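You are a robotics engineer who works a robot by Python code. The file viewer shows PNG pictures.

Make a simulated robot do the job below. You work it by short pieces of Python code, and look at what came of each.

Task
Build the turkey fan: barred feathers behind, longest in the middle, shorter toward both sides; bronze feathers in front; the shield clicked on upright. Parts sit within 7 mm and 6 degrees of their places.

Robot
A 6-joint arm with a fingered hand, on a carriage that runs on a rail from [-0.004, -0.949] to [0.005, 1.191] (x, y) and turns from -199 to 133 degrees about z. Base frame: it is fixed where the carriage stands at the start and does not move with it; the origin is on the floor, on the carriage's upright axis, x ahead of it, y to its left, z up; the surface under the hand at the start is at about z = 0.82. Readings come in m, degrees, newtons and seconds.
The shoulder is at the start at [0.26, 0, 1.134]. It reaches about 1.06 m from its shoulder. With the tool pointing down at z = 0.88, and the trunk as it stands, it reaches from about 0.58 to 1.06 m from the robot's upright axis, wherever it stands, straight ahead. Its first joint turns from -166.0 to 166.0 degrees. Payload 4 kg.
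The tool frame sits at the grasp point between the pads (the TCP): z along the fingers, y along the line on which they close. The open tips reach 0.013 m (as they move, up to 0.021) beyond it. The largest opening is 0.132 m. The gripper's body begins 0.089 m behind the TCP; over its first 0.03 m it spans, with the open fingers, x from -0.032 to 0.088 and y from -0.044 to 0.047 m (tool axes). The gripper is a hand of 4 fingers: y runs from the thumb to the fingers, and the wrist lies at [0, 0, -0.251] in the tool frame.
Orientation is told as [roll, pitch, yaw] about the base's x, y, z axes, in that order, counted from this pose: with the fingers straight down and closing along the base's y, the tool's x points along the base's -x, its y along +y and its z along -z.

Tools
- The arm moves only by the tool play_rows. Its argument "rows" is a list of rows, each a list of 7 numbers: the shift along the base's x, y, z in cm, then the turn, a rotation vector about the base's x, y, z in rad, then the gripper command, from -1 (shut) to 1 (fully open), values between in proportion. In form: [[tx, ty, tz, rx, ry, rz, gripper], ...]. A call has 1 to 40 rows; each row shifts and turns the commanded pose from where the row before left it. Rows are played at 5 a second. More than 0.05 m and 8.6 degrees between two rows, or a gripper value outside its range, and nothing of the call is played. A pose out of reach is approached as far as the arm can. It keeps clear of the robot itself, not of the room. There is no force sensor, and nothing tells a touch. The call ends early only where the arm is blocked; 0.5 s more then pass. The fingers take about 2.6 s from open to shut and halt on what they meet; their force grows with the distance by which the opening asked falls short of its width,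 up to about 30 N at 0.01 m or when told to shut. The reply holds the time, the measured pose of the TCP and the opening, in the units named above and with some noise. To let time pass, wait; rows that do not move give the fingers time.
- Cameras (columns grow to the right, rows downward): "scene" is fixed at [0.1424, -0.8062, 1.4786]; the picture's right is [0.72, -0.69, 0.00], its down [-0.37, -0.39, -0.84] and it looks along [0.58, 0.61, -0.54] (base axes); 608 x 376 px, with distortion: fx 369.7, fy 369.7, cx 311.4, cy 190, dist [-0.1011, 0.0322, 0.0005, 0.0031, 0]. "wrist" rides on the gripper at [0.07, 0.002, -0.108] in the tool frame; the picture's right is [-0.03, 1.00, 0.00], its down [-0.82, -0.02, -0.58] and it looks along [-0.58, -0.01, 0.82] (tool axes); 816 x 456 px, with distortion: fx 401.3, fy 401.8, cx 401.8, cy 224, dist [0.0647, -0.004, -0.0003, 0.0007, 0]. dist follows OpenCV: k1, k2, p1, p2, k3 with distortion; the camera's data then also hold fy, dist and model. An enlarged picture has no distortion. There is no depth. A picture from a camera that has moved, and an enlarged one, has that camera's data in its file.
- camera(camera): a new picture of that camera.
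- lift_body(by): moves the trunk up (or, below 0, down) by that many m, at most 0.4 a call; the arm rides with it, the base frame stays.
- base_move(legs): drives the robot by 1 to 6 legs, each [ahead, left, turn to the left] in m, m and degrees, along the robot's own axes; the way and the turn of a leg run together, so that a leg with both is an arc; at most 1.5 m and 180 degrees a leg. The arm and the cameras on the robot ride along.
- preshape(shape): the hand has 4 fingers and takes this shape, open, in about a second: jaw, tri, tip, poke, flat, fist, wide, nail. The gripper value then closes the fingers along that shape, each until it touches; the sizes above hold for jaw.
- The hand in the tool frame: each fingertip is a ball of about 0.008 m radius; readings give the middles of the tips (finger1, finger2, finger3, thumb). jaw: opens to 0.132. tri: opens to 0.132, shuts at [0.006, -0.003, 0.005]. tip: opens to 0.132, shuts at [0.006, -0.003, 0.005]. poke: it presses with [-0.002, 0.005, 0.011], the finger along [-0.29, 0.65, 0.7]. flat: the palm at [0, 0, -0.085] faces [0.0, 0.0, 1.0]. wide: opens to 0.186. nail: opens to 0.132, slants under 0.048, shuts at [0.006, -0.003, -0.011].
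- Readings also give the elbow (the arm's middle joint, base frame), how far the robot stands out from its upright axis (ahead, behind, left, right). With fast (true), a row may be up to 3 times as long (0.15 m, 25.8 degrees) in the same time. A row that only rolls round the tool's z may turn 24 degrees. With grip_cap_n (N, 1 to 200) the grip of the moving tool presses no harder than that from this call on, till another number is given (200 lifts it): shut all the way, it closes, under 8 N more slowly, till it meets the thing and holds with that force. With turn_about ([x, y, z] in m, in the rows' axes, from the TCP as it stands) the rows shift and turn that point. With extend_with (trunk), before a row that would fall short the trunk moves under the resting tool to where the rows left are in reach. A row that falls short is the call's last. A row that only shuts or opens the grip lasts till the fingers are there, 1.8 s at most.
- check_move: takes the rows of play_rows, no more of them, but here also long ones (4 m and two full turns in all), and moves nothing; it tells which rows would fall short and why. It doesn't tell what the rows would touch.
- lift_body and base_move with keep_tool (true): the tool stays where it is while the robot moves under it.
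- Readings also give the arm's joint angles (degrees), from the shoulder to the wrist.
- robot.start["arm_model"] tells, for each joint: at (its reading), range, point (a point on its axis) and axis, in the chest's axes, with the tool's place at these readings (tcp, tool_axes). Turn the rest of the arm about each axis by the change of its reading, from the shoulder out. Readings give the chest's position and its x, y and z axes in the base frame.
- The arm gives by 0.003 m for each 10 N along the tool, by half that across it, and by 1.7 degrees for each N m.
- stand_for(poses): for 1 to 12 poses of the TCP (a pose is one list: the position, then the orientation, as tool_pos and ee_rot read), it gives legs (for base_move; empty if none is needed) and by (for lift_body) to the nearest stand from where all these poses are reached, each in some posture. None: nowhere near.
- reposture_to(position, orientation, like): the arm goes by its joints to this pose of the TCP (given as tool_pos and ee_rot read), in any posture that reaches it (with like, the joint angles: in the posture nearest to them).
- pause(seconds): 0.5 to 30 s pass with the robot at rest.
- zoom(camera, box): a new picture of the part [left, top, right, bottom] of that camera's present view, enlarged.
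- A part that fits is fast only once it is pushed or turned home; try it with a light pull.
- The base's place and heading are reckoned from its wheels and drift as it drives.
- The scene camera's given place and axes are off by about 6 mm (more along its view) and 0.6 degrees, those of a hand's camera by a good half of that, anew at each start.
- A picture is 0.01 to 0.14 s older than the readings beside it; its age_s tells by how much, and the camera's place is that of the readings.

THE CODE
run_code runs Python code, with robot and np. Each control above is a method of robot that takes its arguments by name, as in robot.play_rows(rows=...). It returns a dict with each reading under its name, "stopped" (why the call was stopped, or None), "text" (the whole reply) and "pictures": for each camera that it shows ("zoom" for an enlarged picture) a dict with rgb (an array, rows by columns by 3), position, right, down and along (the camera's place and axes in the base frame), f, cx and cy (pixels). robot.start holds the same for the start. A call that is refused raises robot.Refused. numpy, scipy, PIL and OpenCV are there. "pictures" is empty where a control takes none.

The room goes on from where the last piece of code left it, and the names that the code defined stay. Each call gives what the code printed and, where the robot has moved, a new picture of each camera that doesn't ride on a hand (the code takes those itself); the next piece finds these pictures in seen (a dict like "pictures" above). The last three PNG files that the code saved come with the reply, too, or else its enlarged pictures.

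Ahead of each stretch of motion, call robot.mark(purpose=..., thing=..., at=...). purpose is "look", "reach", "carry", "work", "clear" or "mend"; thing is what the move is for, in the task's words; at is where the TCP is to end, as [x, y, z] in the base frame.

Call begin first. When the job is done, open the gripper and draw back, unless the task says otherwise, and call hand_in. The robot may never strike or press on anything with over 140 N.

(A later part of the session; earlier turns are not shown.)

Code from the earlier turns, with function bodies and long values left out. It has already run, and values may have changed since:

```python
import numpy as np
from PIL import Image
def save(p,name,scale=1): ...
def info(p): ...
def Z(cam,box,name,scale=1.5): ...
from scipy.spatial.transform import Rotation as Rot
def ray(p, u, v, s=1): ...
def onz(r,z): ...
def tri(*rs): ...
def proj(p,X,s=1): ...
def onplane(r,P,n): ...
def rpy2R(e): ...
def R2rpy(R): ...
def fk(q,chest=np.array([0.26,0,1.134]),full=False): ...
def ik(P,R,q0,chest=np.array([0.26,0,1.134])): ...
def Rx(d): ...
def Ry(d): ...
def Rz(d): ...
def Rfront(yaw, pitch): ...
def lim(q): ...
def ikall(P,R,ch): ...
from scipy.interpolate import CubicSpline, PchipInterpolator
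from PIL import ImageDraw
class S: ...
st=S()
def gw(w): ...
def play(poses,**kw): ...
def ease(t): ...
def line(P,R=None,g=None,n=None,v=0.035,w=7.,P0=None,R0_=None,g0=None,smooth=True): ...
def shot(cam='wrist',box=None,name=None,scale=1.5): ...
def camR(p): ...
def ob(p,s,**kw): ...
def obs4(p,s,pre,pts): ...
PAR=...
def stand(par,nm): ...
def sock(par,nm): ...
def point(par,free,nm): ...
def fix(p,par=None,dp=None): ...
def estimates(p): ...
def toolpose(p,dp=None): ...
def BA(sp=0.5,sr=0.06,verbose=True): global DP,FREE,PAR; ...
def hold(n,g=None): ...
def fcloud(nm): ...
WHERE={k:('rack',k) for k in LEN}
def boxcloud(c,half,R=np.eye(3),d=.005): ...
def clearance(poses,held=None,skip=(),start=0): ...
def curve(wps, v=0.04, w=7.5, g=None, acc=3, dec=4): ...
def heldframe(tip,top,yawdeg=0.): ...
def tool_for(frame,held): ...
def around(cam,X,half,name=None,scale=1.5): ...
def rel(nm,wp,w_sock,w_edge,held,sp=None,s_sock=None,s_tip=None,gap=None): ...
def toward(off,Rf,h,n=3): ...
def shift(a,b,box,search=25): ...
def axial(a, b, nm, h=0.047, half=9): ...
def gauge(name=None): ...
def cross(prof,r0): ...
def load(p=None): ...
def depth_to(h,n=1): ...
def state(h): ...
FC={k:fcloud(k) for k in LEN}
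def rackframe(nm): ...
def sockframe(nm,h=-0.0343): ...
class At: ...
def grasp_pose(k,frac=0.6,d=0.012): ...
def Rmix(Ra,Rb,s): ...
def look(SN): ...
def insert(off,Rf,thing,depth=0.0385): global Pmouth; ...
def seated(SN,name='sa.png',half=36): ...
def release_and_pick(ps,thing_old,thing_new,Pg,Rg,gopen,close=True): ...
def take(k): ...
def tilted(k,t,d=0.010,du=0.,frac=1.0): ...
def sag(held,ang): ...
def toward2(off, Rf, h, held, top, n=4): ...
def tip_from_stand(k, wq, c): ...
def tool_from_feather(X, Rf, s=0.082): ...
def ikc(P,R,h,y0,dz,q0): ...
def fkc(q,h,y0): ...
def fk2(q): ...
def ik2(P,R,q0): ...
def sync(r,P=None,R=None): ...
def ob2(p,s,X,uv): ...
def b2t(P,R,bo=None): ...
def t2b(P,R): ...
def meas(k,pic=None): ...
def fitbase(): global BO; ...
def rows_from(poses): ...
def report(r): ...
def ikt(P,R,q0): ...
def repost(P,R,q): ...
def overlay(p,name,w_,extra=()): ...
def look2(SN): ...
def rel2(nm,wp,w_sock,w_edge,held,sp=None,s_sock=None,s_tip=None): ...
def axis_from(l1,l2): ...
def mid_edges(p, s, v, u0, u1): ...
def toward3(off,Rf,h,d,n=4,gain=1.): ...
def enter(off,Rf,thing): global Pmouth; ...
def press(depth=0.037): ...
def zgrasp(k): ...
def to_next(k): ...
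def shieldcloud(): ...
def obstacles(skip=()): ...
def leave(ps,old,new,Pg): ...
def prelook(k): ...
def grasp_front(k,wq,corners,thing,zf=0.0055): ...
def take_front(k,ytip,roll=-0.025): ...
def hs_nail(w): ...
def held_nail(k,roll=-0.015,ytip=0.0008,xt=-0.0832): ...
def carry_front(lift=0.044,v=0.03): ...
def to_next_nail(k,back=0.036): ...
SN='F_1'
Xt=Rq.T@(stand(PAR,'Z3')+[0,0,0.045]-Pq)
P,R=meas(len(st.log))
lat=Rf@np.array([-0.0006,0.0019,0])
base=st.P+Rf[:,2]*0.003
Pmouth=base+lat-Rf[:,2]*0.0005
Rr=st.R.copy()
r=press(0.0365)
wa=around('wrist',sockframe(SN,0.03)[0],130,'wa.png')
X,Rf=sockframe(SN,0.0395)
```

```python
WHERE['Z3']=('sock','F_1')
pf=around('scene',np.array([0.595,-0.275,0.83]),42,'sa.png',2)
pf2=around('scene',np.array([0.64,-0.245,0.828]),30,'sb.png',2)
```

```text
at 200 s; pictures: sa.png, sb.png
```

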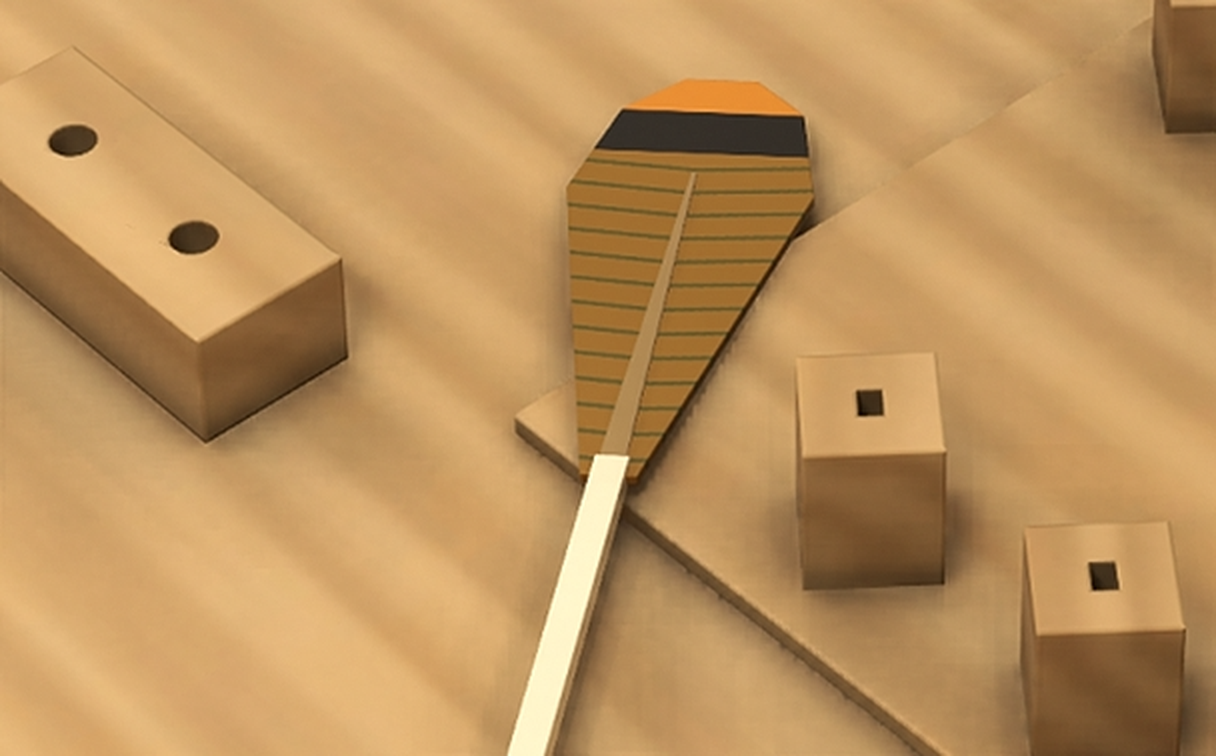

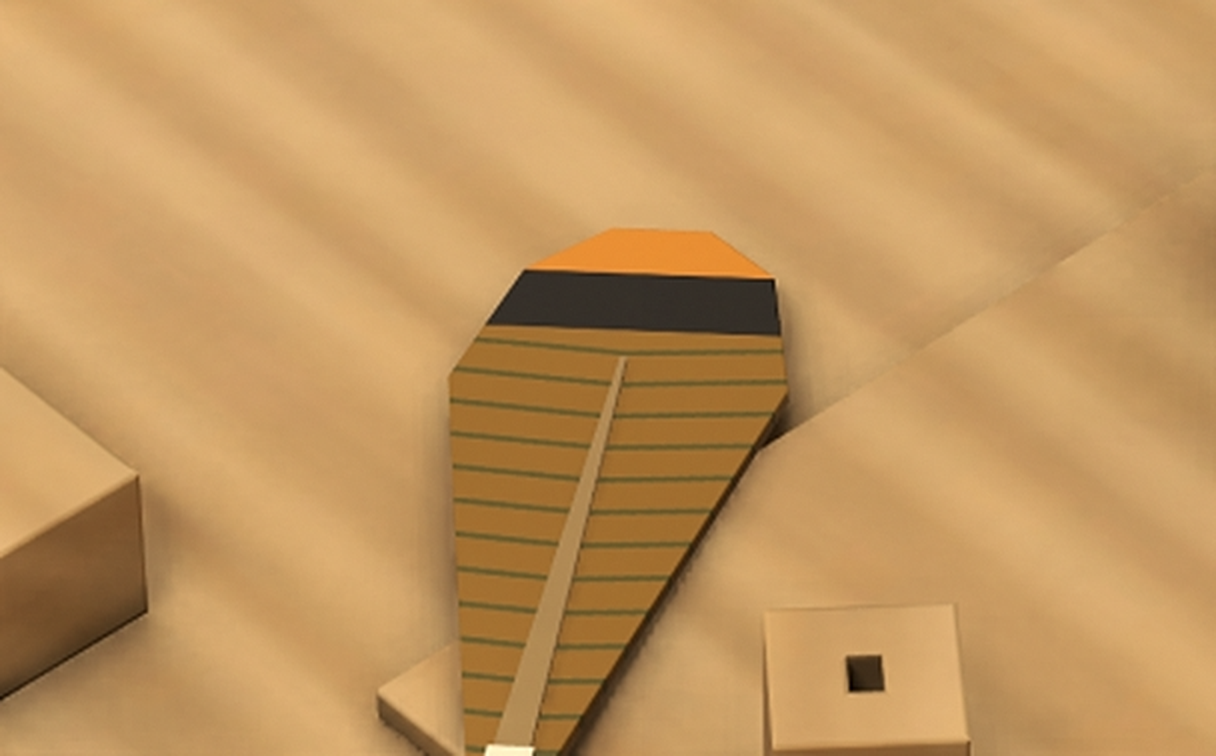

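```python
f1=fix(pf)
pts={'footL':(580,479),'footR':(637,482),'wL':(567,188),'wR':(814,197),'nL':(623,109),'nR':(804,115),'tL':(688,79),'tR':(760,81)}
W={k:onz(ray(f1,*v,2),0.829) for k,v in pts.items()}
foot=0.5*(W['footL']+W['footR']);top=0.5*(W['tL']+W['tR']);sa_=(top-foot)/np.linalg.norm(top-foot);la_=np.cross([0,0,-1.],sa_)
for k,v in W.items(): print(k,v.round(4),round((v-foot)@sa_*1e3+72.7,1),round((v-foot)@la_*1e3,1))
print(sa_,np.degrees(np.arctan2(sa_[1],sa_[0])))
for nm,uv,z in [('platecorner',(515,418),0.826),('blk',(342,259),0.848),('blk',(199,342),0.848),('blk',(74,46),0.848),('st',(796,356),0.8562),('st',(935,352),0.8562),('st',(803,456),0.8562),('plateedge',(885,186),0.826)]:
    v=onz(ray(f1,*uv,2),z);print(nm,v.round(4),round((v-foot)@sa_*1e3+72.7,1),round((v-foot)@la_*1e3,1))
print([stand(PAR,k).round(3) for k in ('B0','B1','B6')])
Rd=np.stack([sa_,la_,[0,0,-1.]],1);Pd=foot+sa_*(0.145-0.0727);Pd[2]=0.826
for z in (0.826,0.87,0.95,1.05):
    print(z,ikt(np.r_[Pd[:2],z],Rd,[90,45,0,100,0,35,40]))
with At((Pd+[0,0,0.05],Rd,gw(0.047))): clearance(line(Pd,Rd,gw(0.047),3))
print(PAR['rack'])
```

```text
footL [ 0.575  -0.2899  0.829 ] 72.2 -4.9
footR [ 0.5817 -0.2971  0.829 ] 73.2 4.9
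wL [ 0.6228 -0.231   0.829 ] 145.9 -22.8
wR [ 0.6543 -0.2639  0.829 ] 151.0 22.4
nL [ 0.6451 -0.2212  0.829 ] 169.6 -17.1
nR [ 0.6687 -0.2457  0.829 ] 173.6 16.6
tL [ 0.6599 -0.223   0.829 ] 180.2 -6.8
tR [ 0.6694 -0.2328  0.829 ] 181.9 6.8
[0.7961 0.6052 0.    ] 37.24025959385321
platecorner [ 0.5786 -0.2682  0.826 ] 88.2 -19.9
blk [ 0.5678 -0.2352  0.848 ] 99.5 -52.8
blk [ 0.5365 -0.235   0.848 ] 74.8 -71.9
blk [ 0.5684 -0.1556  0.848 ] 148.2 -115.8
st [ 0.6029 -0.3144  0.8562] 79.6 31.6
st [ 0.6208 -0.3298  0.8562] 84.5 54.6
st [ 0.5874 -0.3329  0.8562] 56.1 36.8
plateedge [ 0.6683 -0.2681  0.826 ] 159.6 34.3
[array([ 0.734, -0.292,  0.856]), array([ 0.734, -0.333,  0.856]), array([ 0.733, -0.543,  0.856])]
0.826 (array([88.4, 51.3,  0. , 94.9, -0. , 33.9, 44.3]), 0.0)
0.87 (array([88.4, 46.8,  0. , 95.4, -0. , 37.8, 44.3]), 0.0)
0.95 (array([88.4, 39.5,  0. , 94.6, -0. , 45.8, 44.3]), 0.0)
1.05 (array([88.4, 32.3,  0. , 90.3, -0. , 57.4, 44.3]), 0.0)
3 rows; [(('hand', 'table'), 4, 2), (('hand', 'block'), 14, 2), (('hand', 'stands'), 30, 2)]
[ 0.6041 -0.3313  0.8562 -0.2048  0.055   0.1298  0.0402  0.0419 49.7144  0.012 ]
at 200 s; pictures: none, as the robot has not moved
```

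```python
pt=around('scene',np.array([0.555,-0.31,0.83]),30,'sa.png',2)
def plane_pts(a):
    n=Rx(-a)@np.array([0,0,1.]);o=np.array([0.62,-0.268,0.8282])
    return {k:onplane(ray(f1,*v,2),o,n) for k,v in pts.items()},n
for a in (0,3,4,5,6,7):
    W,n=plane_pts(a);foot=0.5*(W['footL']+W['footR']);top=0.5*(W['tL']+W['tR']);s_=(top-foot)/np.linalg.norm(top-foot)
    print(a,n.round(3),[round((W[k+'R']-W[k+'L'])@s_*1e3,2) for k in ('foot','w','n','t')],round(np.linalg.norm(top-foot)*1e3,1),{k:round(W[k][2],4) for k in('nL','tL','wL')})
print(FC['Z1'].max(0),FC['Z1'].min(0))
```

```text
0 [0. 0. 1.] [np.float64(0.91), np.float64(5.1), np.float64(3.95), np.float64(1.69)] 108.5 {'nL': np.float64(0.8282), 'tL': np.float64(0.8282), 'wL': np.float64(0.8282)}
3 [0.    0.052 0.999] [np.float64(0.42), np.float64(2.67), np.float64(2.09), np.float64(0.94)] 112.6 {'nL': np.float64(0.8256), 'tL': np.float64(0.8257), 'wL': np.float64(0.8261)}
4 [0.    0.07  0.998] [np.float64(0.24), np.float64(1.78), np.float64(1.41), np.float64(0.67)] 114.1 {'nL': np.float64(0.8247), 'tL': np.float64(0.8248), 'wL': np.float64(0.8254)}
5 [0.    0.087 0.996] [np.float64(0.06), np.float64(0.84), np.float64(0.69), np.float64(0.38)] 115.6 {'nL': np.float64(0.8237), 'tL': np.float64(0.8239), 'wL': np.float64(0.8246)}
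6 [0.    0.105 0.995] [np.float64(-0.14), np.float64(-0.14), np.float64(-0.06), np.float64(0.08)] 117.2 {'nL': np.float64(0.8227), 'tL': np.float64(0.8229), 'wL': np.float64(0.8238)}
7 [0.    0.122 0.993] [np.float64(-0.34), np.float64(-1.17), np.float64(-0.85), np.float64(-0.24)] 118.9 {'nL': np.float64(0.8216), 'tL': np.float64(0.8219), 'wL': np.float64(0.823)}
[0.0223 0.     0.189 ] [-0.0223  0.      0.    ]
at 200 s; pictures: sa.png
```

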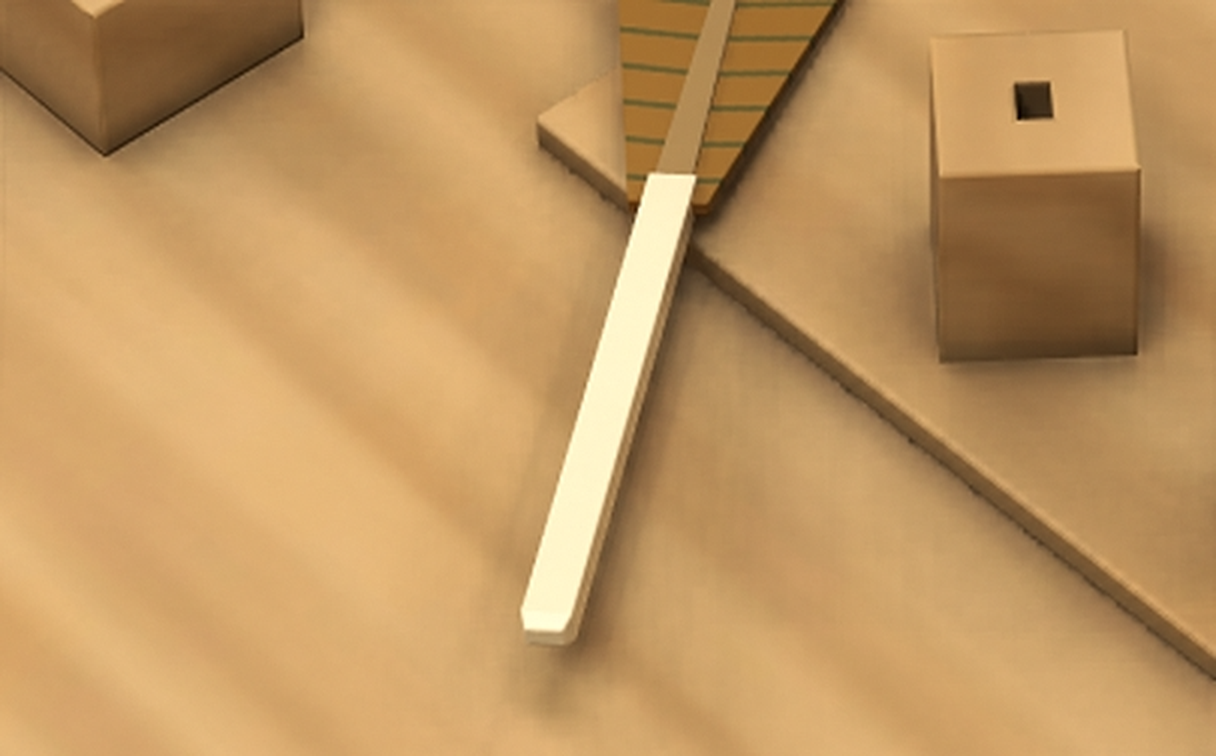

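```python
W,n=plane_pts(5.8);foot=0.5*(W['footL']+W['footR']);top=0.5*(W['tL']+W['tR']);s_=(top-foot)/np.linalg.norm(top-foot);l_=np.cross(-n,s_)
for k,v in W.items(): print(k,v.round(4),round((v-foot)@s_*1e3+72.7,1),round((v-foot)@l_*1e3,1))
Rd=np.stack([s_,l_,-n],1);Pd=foot+s_*(0.150-0.0727)-n*0.003
Ph=Pd+n*0.04
qh,e=ikt(Ph,Rd,[88,47,0,95,0,38,44]);print(Pd,qh,e)
def qpath(qs,v=0.045,w=7.5,acc=3,dec=4,g=None):
    qs=np.array(qs,float);F=lambda q:b2t(*fk2(q))
    Fs=[F(q) for q in qs]
    d=[max(np.linalg.norm(Fs[i+1][0]-Fs[i][0])/v,np.degrees(Rot.from_matrix(Fs[i+1][1]@Fs[i][1].T).magnitude())/w) for i in range(len(qs)-1)]
    t=np.r_[0,np.cumsum(d)];cq=PchipInterpolator(t,qs);tt=np.linspace(0,t[-1],400);FF=[F(q) for q in cq(tt)]
    PP=np.array([f[0] for f in FF]);RR=Rot.from_matrix(np.array([f[1] for f in FF]))
    ds=np.maximum(np.linalg.norm(np.diff(PP,axis=0),axis=1)/v,np.degrees((RR[1:]*RR[:-1].inv()).magnitude())/w);s=np.r_[0,np.cumsum(ds)]
    m=2
    while True:
        i=np.arange(m)+.5;sp=np.minimum(1,np.minimum(i/acc,(m-i)/dec))
        if sp.sum()>=s[-1]: break
        m+=1
    ti=np.interp(np.cumsum(sp)/sp.sum()*s[-1],s,tt);Q=cq(ti)
    gs=[st.g]*m if g is None else [g((j+1)/m) for j in range(m)]
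    return [(*F(q),gg) for q,gg in zip(Q,gs)],Q
q0=ikt(st.P,st.R,st.last['joint angles'])[0]
qb=ikt(st.P+[-0.04,0,0],st.R,q0)[0]
qs=[q0,qb,[76,40,0,131,10,-50,88],[89,35,0,118,0,-8,66],[89.5,36,0,112,0,8,58],qh]
gz=gw(0.029)
with At((st.P,st.R,gz)):
    ps,Q=qpath(qs,g=lambda s:gz if s<0.3 else gw(0.047))
    for (p,R_,g),q in zip(ps,Q): print(p.round(3),q.round(0))
    clearance(ps);clearance(ps,start=4)
print(robot.check_move(rows=rows_from(ps))['text'])
```

```text
footL [ 0.574  -0.2911  0.8305] 72.7 -5.0
footR [ 0.5801 -0.299   0.8313] 72.7 5.0
wL [ 0.6265 -0.2265  0.824 ] 154.2 -23.5
wR [ 0.6553 -0.2628  0.8277] 154.2 22.9
nL [ 0.6498 -0.2157  0.8229] 179.3 -17.7
nR [ 0.6714 -0.2428  0.8256] 179.4 17.1
tL [ 0.6645 -0.2177  0.8231] 189.5 -7.0
tR [ 0.6733 -0.2285  0.8242] 189.7 7.0
[ 0.6378 -0.2478  0.8231] [85.4 47.5  0.  95.8 -9.7 36.6 54.2] 0.0
[ 0.714 -0.018  1.011] [ 61.  49.   0. 122.  19. -80.  98.]
[ 0.692 -0.017  1.01 ] [ 60.  48.   0. 126.  20. -82.  99.]
[ 0.679 -0.039  1.007] [ 62.  45.   0. 129.  19. -79.  98.]
[ 0.679 -0.072  0.988] [ 66.  44.   0. 130.  17. -72.  95.]
[ 0.675 -0.104  0.969] [ 70.  42.   0. 131.  14. -64.  93.]
[ 0.667 -0.134  0.95 ] [ 74.  41.   0. 131.  12. -56.  90.]
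[ 0.656 -0.159  0.933] [ 77.  40.   0. 131.   9. -48.  87.]
[ 0.653 -0.186  0.926] [ 81.  38.   0. 129.   7. -38.  83.]
[ 0.658 -0.216  0.928] [ 84.  37.   0. 126.   4. -29.  77.]
[ 0.663 -0.243  0.933] [ 87.  36.   0. 122.   1. -19.  72.]
[ 0.663 -0.259  0.935] [ 89.  35.   0. 118.   0.  -9.  67.]
[ 0.658 -0.263  0.93 ] [ 89.  35.   0. 115.   0.  -1.  62.]
[ 0.652 -0.264  0.925] [ 89.  36.   0. 112.  -0.   8.  58.]
[ 0.649 -0.26   0.917] [ 89.  38.   0. 108.  -1.  17.  56.]
[ 0.645 -0.254  0.902] [ 88.  41.   0. 104.  -3.  25.  55.]
[ 0.641 -0.249  0.886] [ 87.  43.   0. 100.  -6.  30.  54.]
[ 0.639 -0.246  0.873] [86. 46.  0. 98. -8. 34. 54.]
[ 0.638 -0.244  0.865] [86. 47.  0. 96. -9. 36. 54.]
[ 0.637 -0.243  0.862] [ 85.  47.   0.  96. -10.  37.  54.]
19 rows; [(('hand', 'Z3'), 7, 0), (('hand', 'Z2'), 9, 0), (('hand', 'mount'), 21, 0), (('hand', 'block'), 28, 18), (('hand', 'B2'), 34, 0), (('hand', 'B6'), 34, 0), (('hand', 'table'), 36, 18), (('hand', 'B5'), 37, 0)]
19 rows; [(('hand', 'block'), 28, 18), (('hand', 'table'), 36, 18)]
every row is in reach
fingertips at the last pose, as now bent (base frame): [[0.662, -0.243, 0.876], [0.628, -0.259, 0.876], [0.618, -0.246, 0.876], [0.642, -0.217, 0.873]]
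at 200 s; pictures: scene
```

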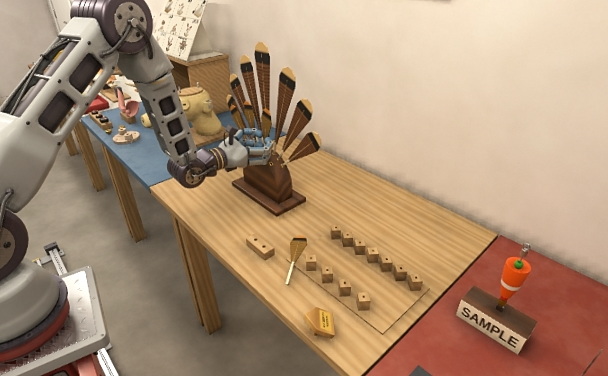

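```python
with At((st.P,st.R,gz)):
    best=None
    for w_ in np.linspace(6.5,8.2,18):
        for acc in (2.5,3,3.5):
            ps,Q=qpath(qs,w=w_,acc=acc,g=lambda s:gz if s<0.3 else gw(0.047))
            m=np.abs(Q[:,5]).min()
            if best is None or m-0.05*len(ps)>best[0]: best=(m-0.05*len(ps),ps,Q)
    _,ps,Q=best;print(Q[:,5].round(1));clearance(ps)
chk=robot.check_move(rows=rows_from(ps))['text'];print(chk[:60])
if chk.startswith('every row'):
    robot.mark(purpose='clear',thing='next bronze feather',at=ps[2][0].tolist())
    play([(st.P.copy(),st.R.copy(),gz)])
    robot.mark(purpose='mend',thing='fallen bronze feather',at=Pd.tolist())
    r=play(ps);print(r['fingertips'],r['width'])
    wf=shot('wrist',None,'wa.png',1.5)
    wz=around('wrist',Pd,200,'wb.png')
    sp=seated('F_1')
```

```text
[-79.6 -82.  -80.9 -72.5 -63.9 -55.2 -46.2 -35.8 -25.  -14.4  -4.5   4.7  15.   23.3  29.5  33.6  35.9  36.6]
18 rows; [(('hand', 'Z3'), 6, 0), (('hand', 'Z2'), 9, 0), (('hand', 'mount'), 21, 0), (('hand', 'block'), 28, 17), (('hand', 'B2'), 34, 0), (('hand', 'B6'), 34, 0), (('hand', 'table'), 36, 17), (('hand', 'B5'), 37, 0)]
every row is in reach
fingertips at the last pose, as now be
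t 201.6 stopped None cmd [ 0.7216 -0.018   1.0122] err mm [ 1.   0.2 -0.3] deg [ 0.1   0.08 -0.07] w 0.0294 q [61.4, 48.7, 0.0, 121.1, 18.9, -78.5, 97.6]
t 205.7 stopped None cmd [ 0.6375 -0.2433  0.8624] err mm [1.7 0.4 0.3] deg [-0.11 -0.02  0.25] w 0.0475 q [85.3, 47.6, 0.0, 95.5, -9.8, 36.8, 54.1]
[[0.018, 0.031, -0.0106], [-0.0186, 0.0322, -0.0107], [-0.0183, -0.032, -0.01], [0.0188, -0.032, -0.0099]] 0.0475
at 206 s; pictures: scene, wa.png, wb.png, sa.png
```

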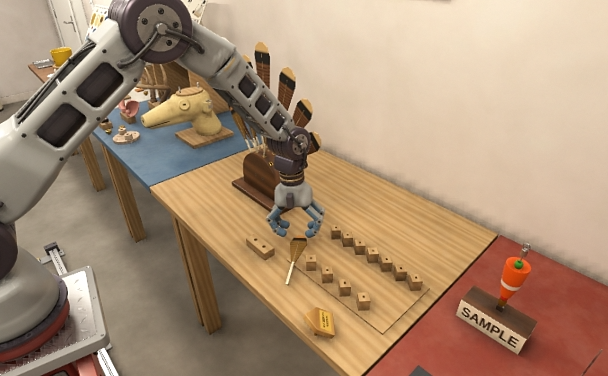

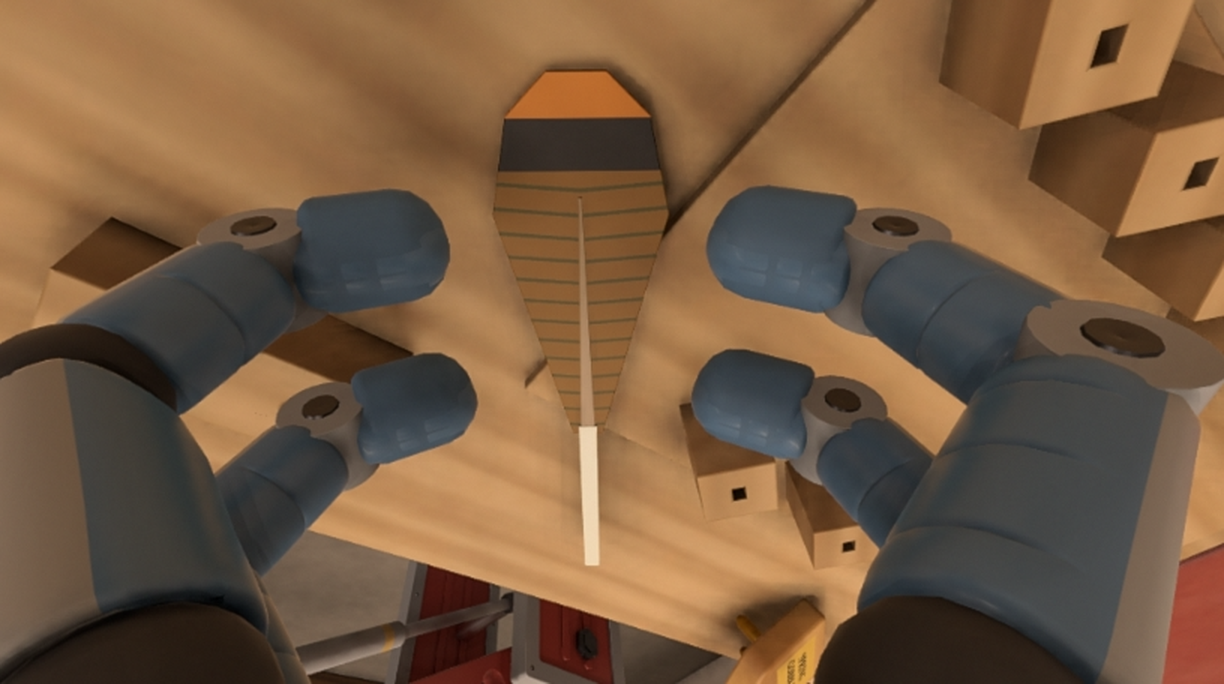

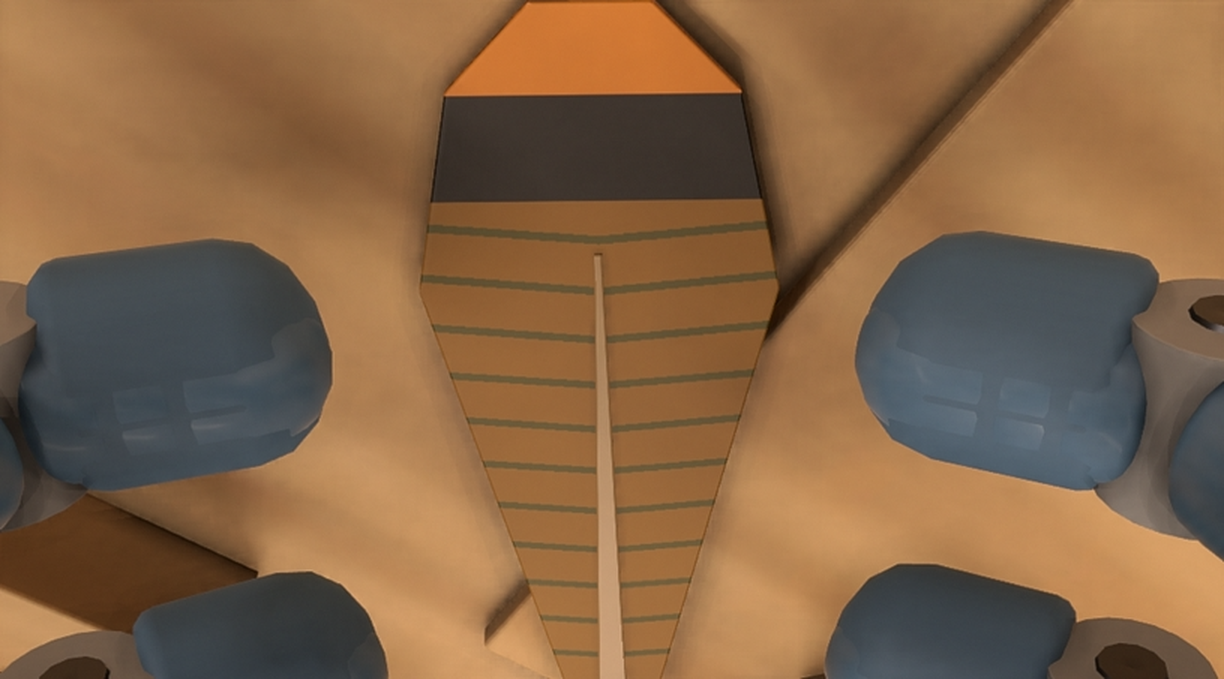

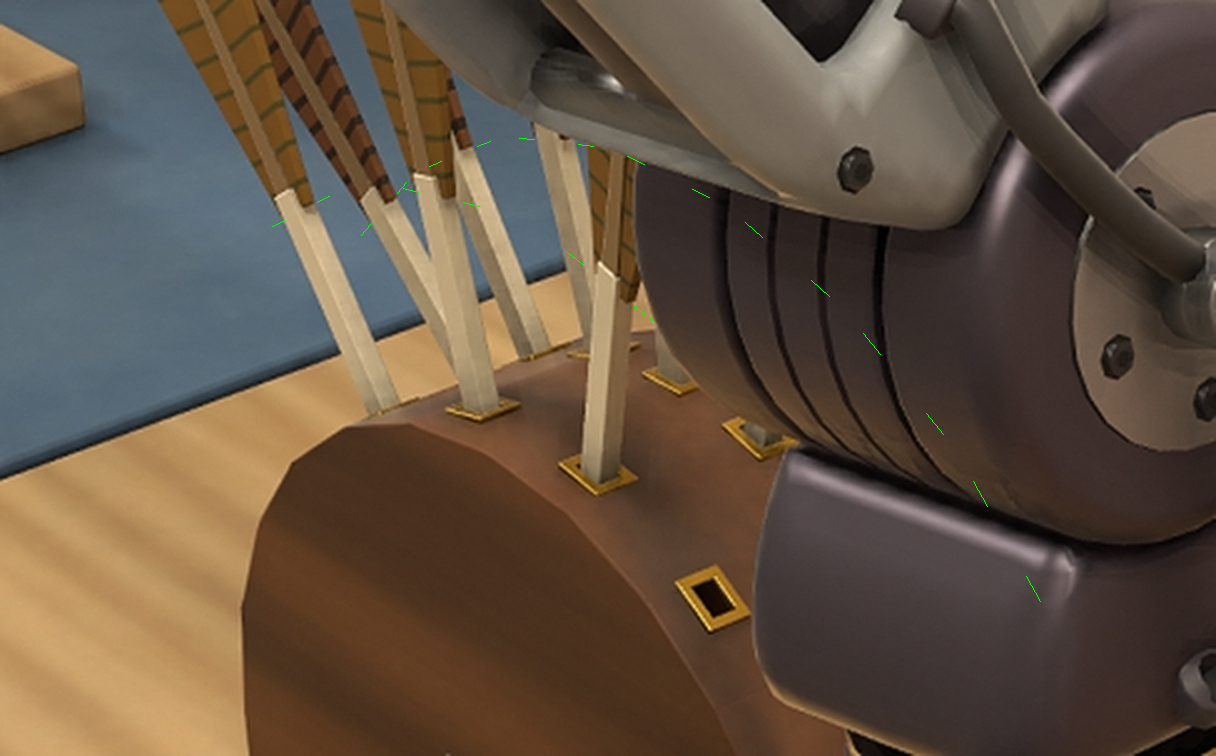

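```python
fz=fix(wz);ff=fix(wf);P,R=toolpose(wz)
wp={'wL':(fz,(420,287)),'wR':(fz,(779,286)),'nL':(fz,(444,97)),'nR':(fz,(741,93)),'tL':(fz,(529,2)),'tR':(fz,(654,1)),'footL':(ff,(571,427)),'footR':(ff,(603,426))}
def tri2(r1,r2):
    (o1,d1),(o2,d2)=r1,r2;t=np.linalg.lstsq(np.stack([d1,-d2],1),o2-o1,rcond=None)[0];a=o1+d1*t[0];b=o2+d2*t[1];return a,np.linalg.norm(a-b)
T={}
for k,(f_,uv) in wp.items():
    T[k],e=tri2(ray(f_,*uv,1.5),ray(f1,*pts[k],2));print(k,T[k].round(4),'miss',round(e*1e3,2),'tool',(R.T@(T[k]-P)*1e3).round(1))
a,e=tri2(ray(ff,592,564,1.5),ray(fix(pt),547,631,2));print('tip',a.round(4),e,(R.T@(a-P)*1e3).round(1))
a,e=tri2(ray(fz,486,643,1.5),ray(f1,515,418,2));print('plate corner top',a.round(4),e,(R.T@(a-P)*1e3).round(1))
a,e=tri2(ray(fz,485,627,1.5),ray(f1,516,432,2));print('plate corner bottom',a.round(4),e,(R.T@(a-P)*1e3).round(1))
a,e=tri2(ray(ff,739,493.5,1.5),ray(f1,870.5,402.5,2));print('stand hole',a.round(4),e,stand(PAR,'Z0'))
sh=around('scene',Pd+[0,0,0.02],36,'sa.png',2)
```

```text
wL [ 0.6285 -0.2237  0.8211] miss 0.3 tool [  6.2 -24.9  39.5]
wR [ 0.6571 -0.2602  0.8249] miss 0.46 tool [ 5.7 21.6 39.4]
nL [ 0.6511 -0.2132  0.8207] miss 0.64 tool [ 30.5 -19.1  38.8]
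nR [ 0.6728 -0.2405  0.8233] miss 0.55 tool [30.4 15.9 39. ]
tL [ 0.6659 -0.2151  0.8208] miss 0.68 tool [40.8 -8.4 38.9]
tR [ 0.6746 -0.2262  0.822 ] miss 0.59 tool [40.7  5.7 38.9]
footL [ 0.5764 -0.2866  0.826 ] miss 1.03 tool [-73.8  -7.9  41.1]
footR [ 0.5833 -0.2952  0.8266] miss 0.0 tool [-73.8   3.1  41.4]
tip [ 0.5202 -0.3377  0.8331] 0.0008998606493741606 [-149.9   -2.5   39.3]
plate corner top [ 0.5808 -0.2651  0.8225] 0.0002915924905358984 [-56.9 -22.2  42.3]
plate corner bottom [ 0.5808 -0.2648  0.819 ] 0.0005175681730016531 [-56.4 -22.7  45.8]
stand hole [ 0.6052 -0.3299  0.8546] 0.0003516288379397508 [ 0.6041 -0.3313  0.8562]
at 206 s; pictures: sa.png
```

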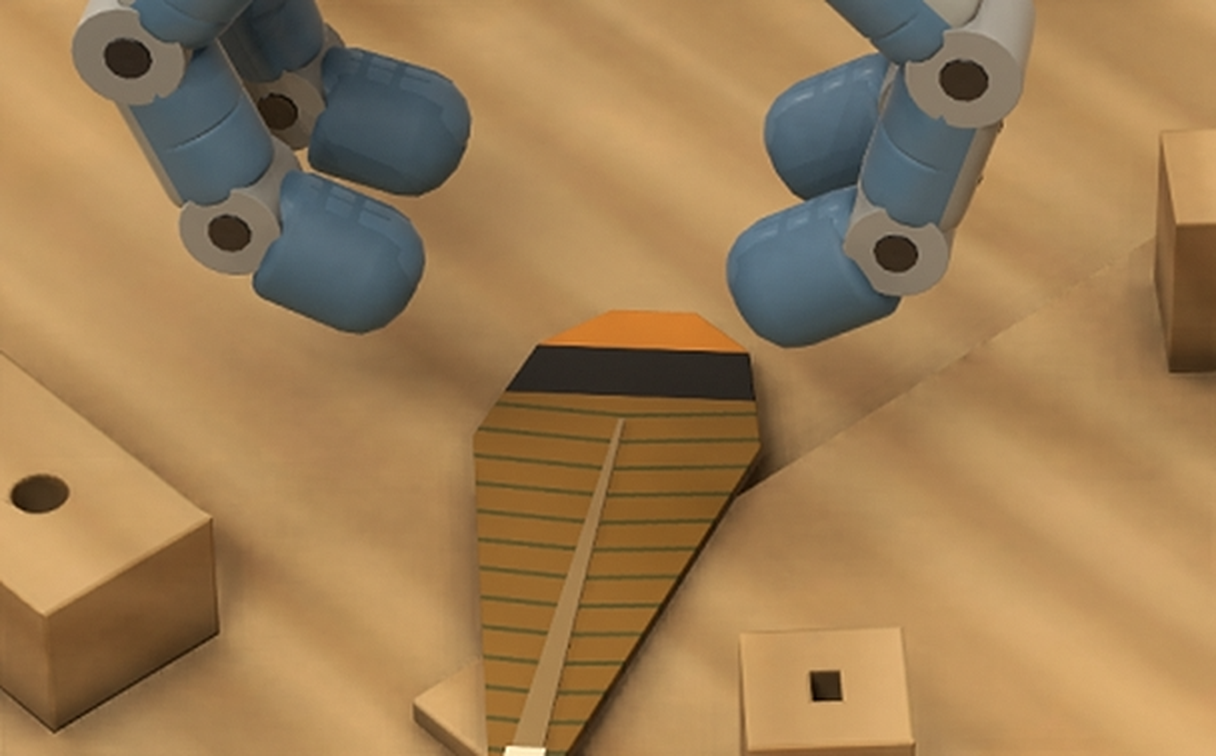

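```python
def balls(p,s,name,r=None):
    r=st.last if r is None else r;P,R=toolpose(p);f_=fix(p)
    im=Image.fromarray(p['rgb']).resize((int(p['rgb'].shape[1]*s),int(p['rgb'].shape[0]*s)),Image.LANCZOS);dr=ImageDraw.Draw(im)
    for t in r['fingertips']:
        X=P+R@np.array(t);c=proj(f_,X,s)[0];rad=0.008*f_['f']*s/((X-f_['position'])@f_['along']);dr.ellipse([c[0]-rad,c[1]-rad,c[0]+rad,c[1]+rad],outline=(0,255,0))
    im.save(name)
balls(sh,2,'sb.png')
Rn=st.R@Rot.from_euler('yz',[0.6,0.3],degrees=True).as_matrix()
Pn=st.P+R@np.array([0.0012,-0.0015,0.0345])
robot.mark(purpose='reach',thing='fallen bronze feather',at=(Pn+R[:,2]*0.008).tolist())
r=play(line(Pn,Rn,st.g,4));print(r['fingertips'])
wz=around('wrist',Pn,200,'wb.png');sh=around('scene',Pn+[0,0,0.005],30,'sa.png',2)
```

```text
t 206.8 stopped None cmd [ 0.6375 -0.2449  0.8279] err mm [-0.2  0.7  0.4] deg [-0.12  0.05 -0.04] w 0.0475 q [85.6, 50.8, 0.0, 95.7, -10.1, 33.0, 55.0]
[[0.018, 0.031, -0.0106], [-0.0186, 0.0322, -0.0107], [-0.0183, -0.032, -0.01], [0.0188, -0.032, -0.0099]]
at 207 s; pictures: scene, sb.png, wb.png, sa.png
```

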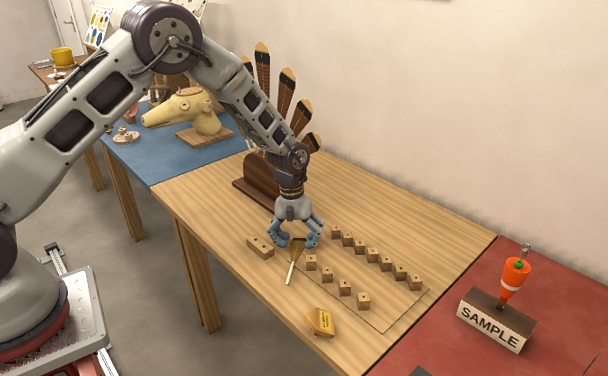

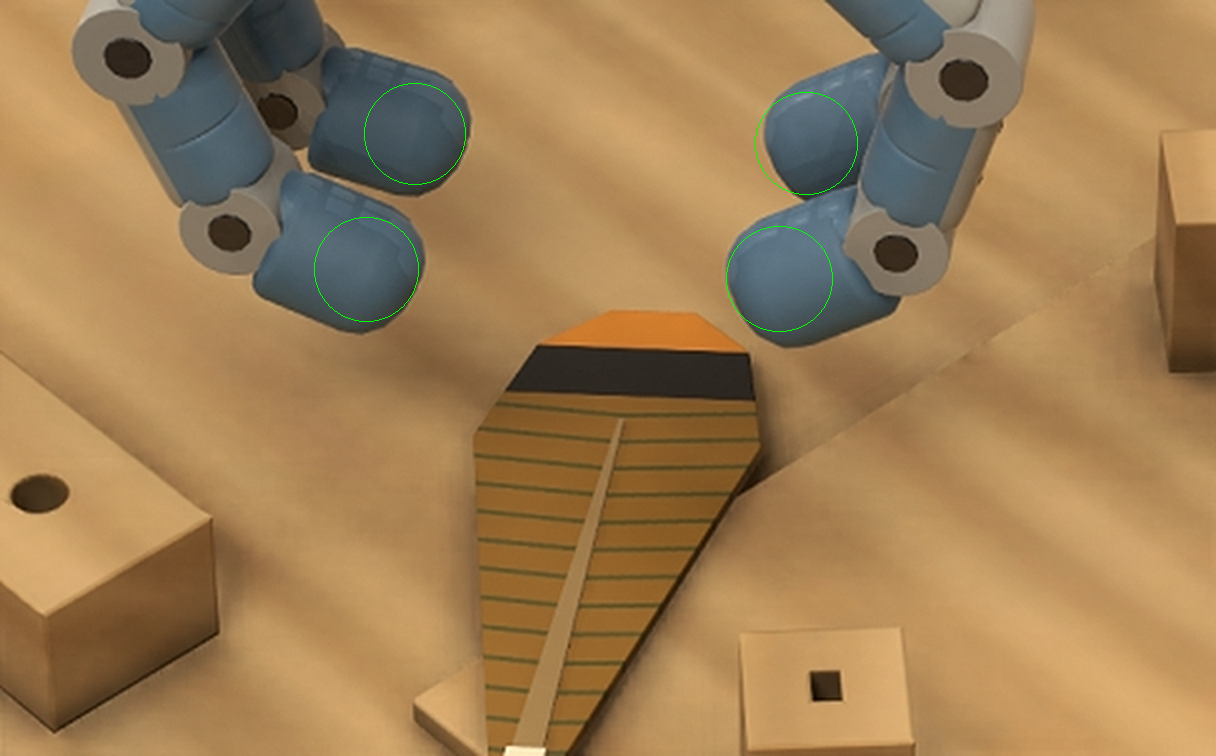

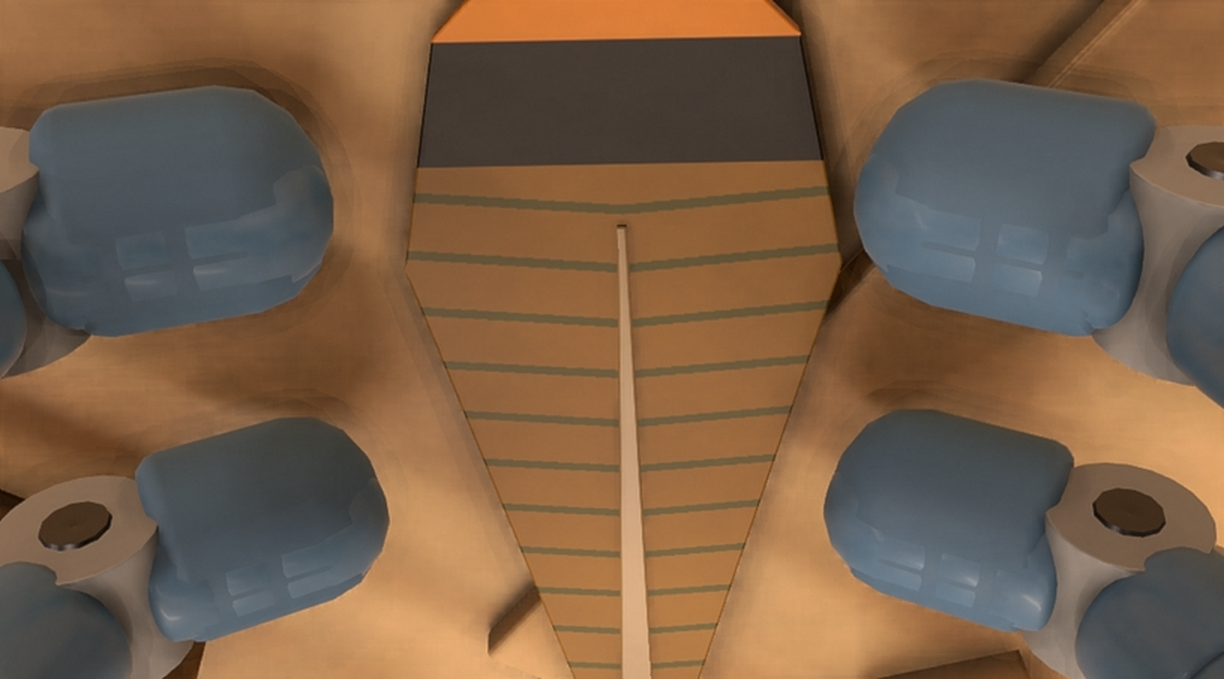

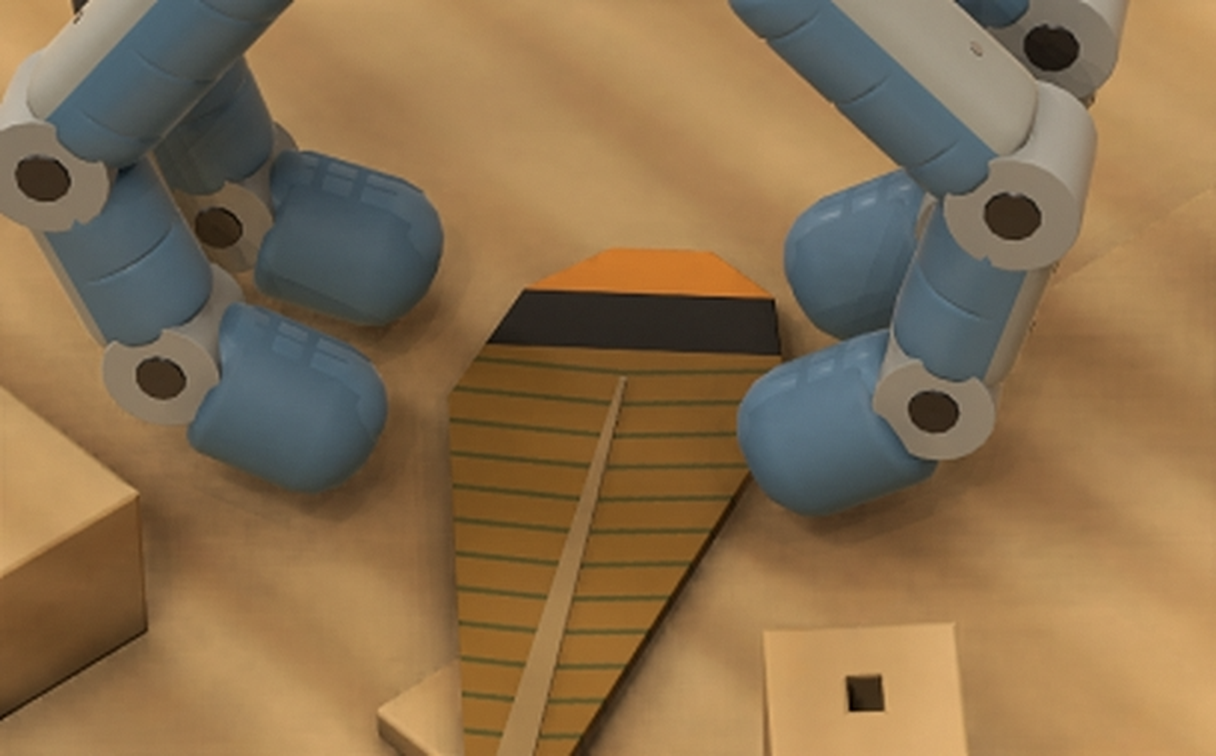

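```python
fz=fix(wz);P,R=toolpose(wz)
for k,uv in {'wL':(406,266),'wR':(842,256),'nL':(432,43),'nR':(801,35)}.items():
    a,e=tri2(ray(fz,*uv,1.5),ray(f1,*pts[k],2));b,e2=tri2(ray(fz,*uv,1.5),ray(*((wp[k][0],)+wp[k][1]+(1.5,))))
    print(k,'with scene',(R.T@(a-P)*1e3).round(1),round(e*1e3,2),'with first wrist',(R.T@(b-P)*1e3).round(1),round(e2*1e3,2))
for nm,uv in {'UL':(333,212),'UR':(854,200),'LL':(388,520),'LR':(824,512)}.items():
    print(nm,(R.T@(onplane(ray(fz,*uv,1.5),P+R@[0,0,-0.0105],R[:,2])-P)*1e3).round(1))
a,e=tri2(ray(fz,489,654,1.5),ray(f1,515,418,2));print('plate corner top',a.round(4),(R.T@(a-P)*1e3).round(1))
print(R)
```

```text
wL with scene [  6.1 -21.5   5.4] 0.4 with first wrist [  3.9 -22.4   9.2] 0.57
wR with scene [ 6.8 25.4  5.4] 0.66 with first wrist [ 5.2 25.9  8.2] 1.26
nL with scene [ 30.9 -15.8   5.1] 0.21 with first wrist [ 26.3 -18.1  17.7] 0.52
nR with scene [31.2 19.5  5. ] 0.61 with first wrist [31.5 19.4  4.2] 1.24
UL [ 21.1 -23.7 -10.5]
UR [ 21.6  23.2 -10.5]
LL [-16.1 -23.8 -10.5]
LR [-15.6  23.2 -10.5]
plate corner top [ 0.5809 -0.2656  0.8226] [-57.3 -18.3   7.3]
[[ 0.7894  0.6138  0.0064]
 [ 0.6114 -0.7854 -0.0965]
 [-0.0542  0.0801 -0.9953]]
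at 207 s; pictures: none, as the robot has not moved
```

```python
Rg=Rx(1.0)@st.R;P0=st.P.copy()
d=R@np.array([0.0005,0.0018,0.0]);dz=R[:,2]
r=play([(P0+d*0.7+dz*0.0015,Rmix(st.R,Rg,0.6),st.g),(P0+d+dz*0.004,Rg,st.g),(P0+d+dz*0.007,Rg,st.g),(P0+d+dz*0.009,Rg,st.g)]);print(r['fingertips'])
wz=around('wrist',st.P,200,'wb.png');sh=around('scene',Pn+[0,0,0.005],30,'sa.png',2)
P,R=toolpose(wz);print(R.T@(P-st.P)*1e3)
```

```text
t 207.9 stopped None cmd [ 0.639  -0.2469  0.8191] err mm [ 0.1 -0.1  0.5] deg [ 0.17  0.05 -0.02] w 0.0475 q [86.4, 51.9, 0.0, 95.0, -7.8, 32.5, 52.3]
[[0.018, 0.031, -0.0106], [-0.0186, 0.0322, -0.0107], [-0.0183, -0.032, -0.01], [0.0188, -0.032, -0.0099]]
[ 0.0298  0.1341 -0.474 ]
at 208 s; pictures: scene, wb.png, sa.png
```

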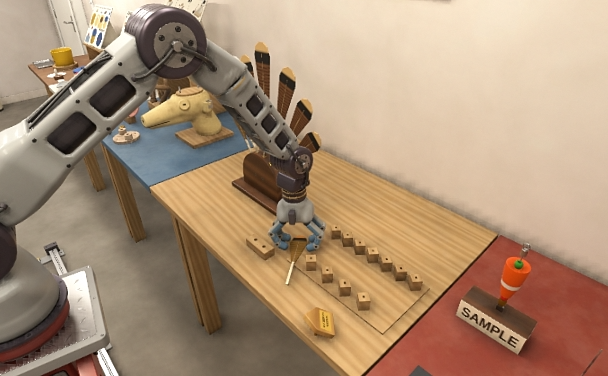

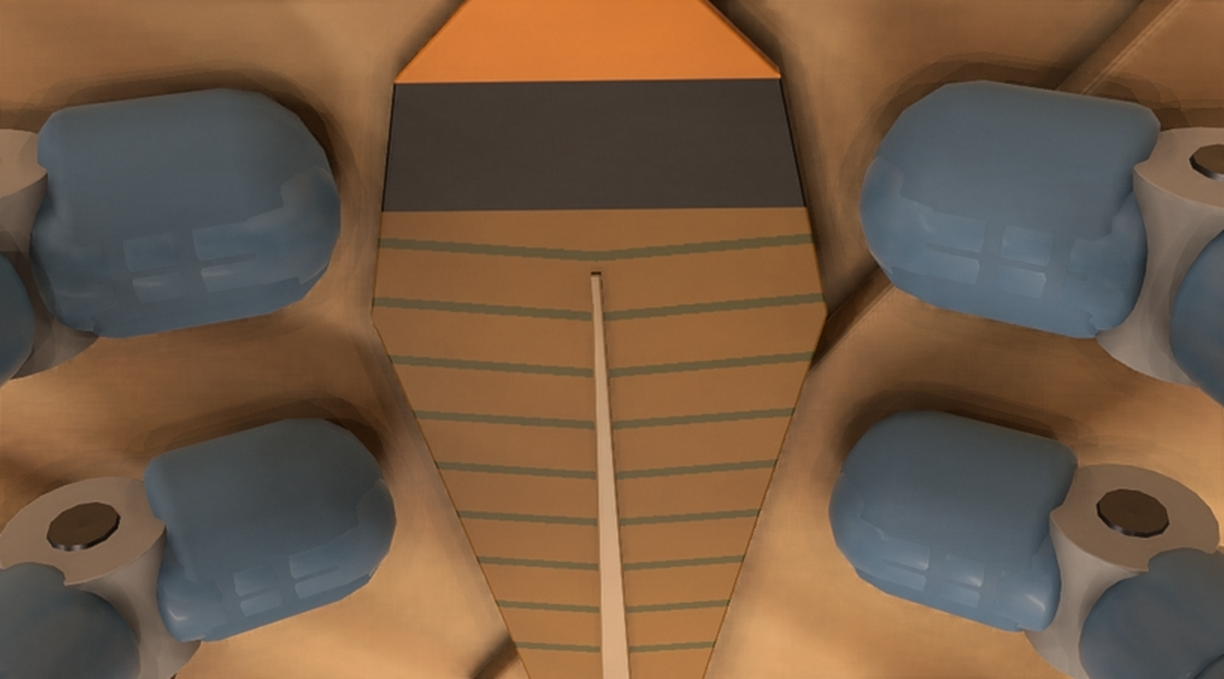

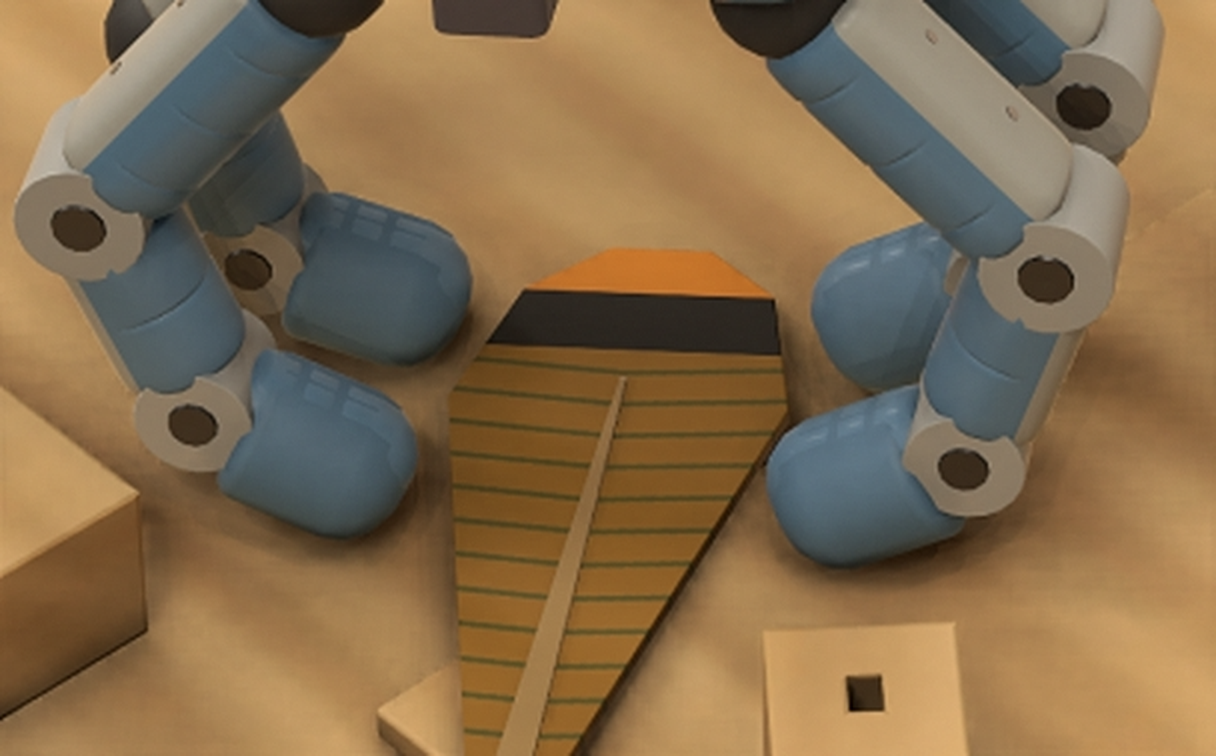

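```python
fz=fix(wz)
for k,uv in {'wL':(371,313),'wR':(828,308),'nL':(395,83),'nR':(780,77)}.items():
    a,e=tri2(ray(fz,*uv,1.5),ray(f1,*pts[k],2));print(k,(R.T@(a-P)*1e3).round(1),round(e*1e3,2))
wz0,sh0=wz,sh
r=play([(st.P+R[:,2]*0.0022,st.R.copy(),st.g)]);print(r['fingertips'])
wz=around('wrist',st.P,200,'wb.png');sh=around('scene',Pn+[0,0,0.005],30,'sa.png',2)
P,R=toolpose(wz);print(R.T@(P-st.P)*1e3)
```

```text
wL [  5.9 -24.5  -3.2] 0.01
wR [ 6.3 22.3 -4. ] 0.15
nL [ 30.5 -18.7  -3.2] 0.05
nR [30.8 16.3 -3.8] 0.02
t 208.5 stopped None cmd [ 0.6391 -0.2471  0.8169] err mm [1.  0.3 1.9] deg [ 0.08 -0.06  0.02] w 0.0482 q [86.3, 52.0, 0.0, 94.9, -8.0, 32.4, 52.5]
[[0.018, 0.031, -0.0106], [-0.0177, 0.0303, -0.0108], [-0.0183, -0.032, -0.01], [0.019, -0.0321, -0.0114]]
[ 0.949   0.4982 -1.8948]
at 209 s; pictures: scene, wb.png, sa.png
```

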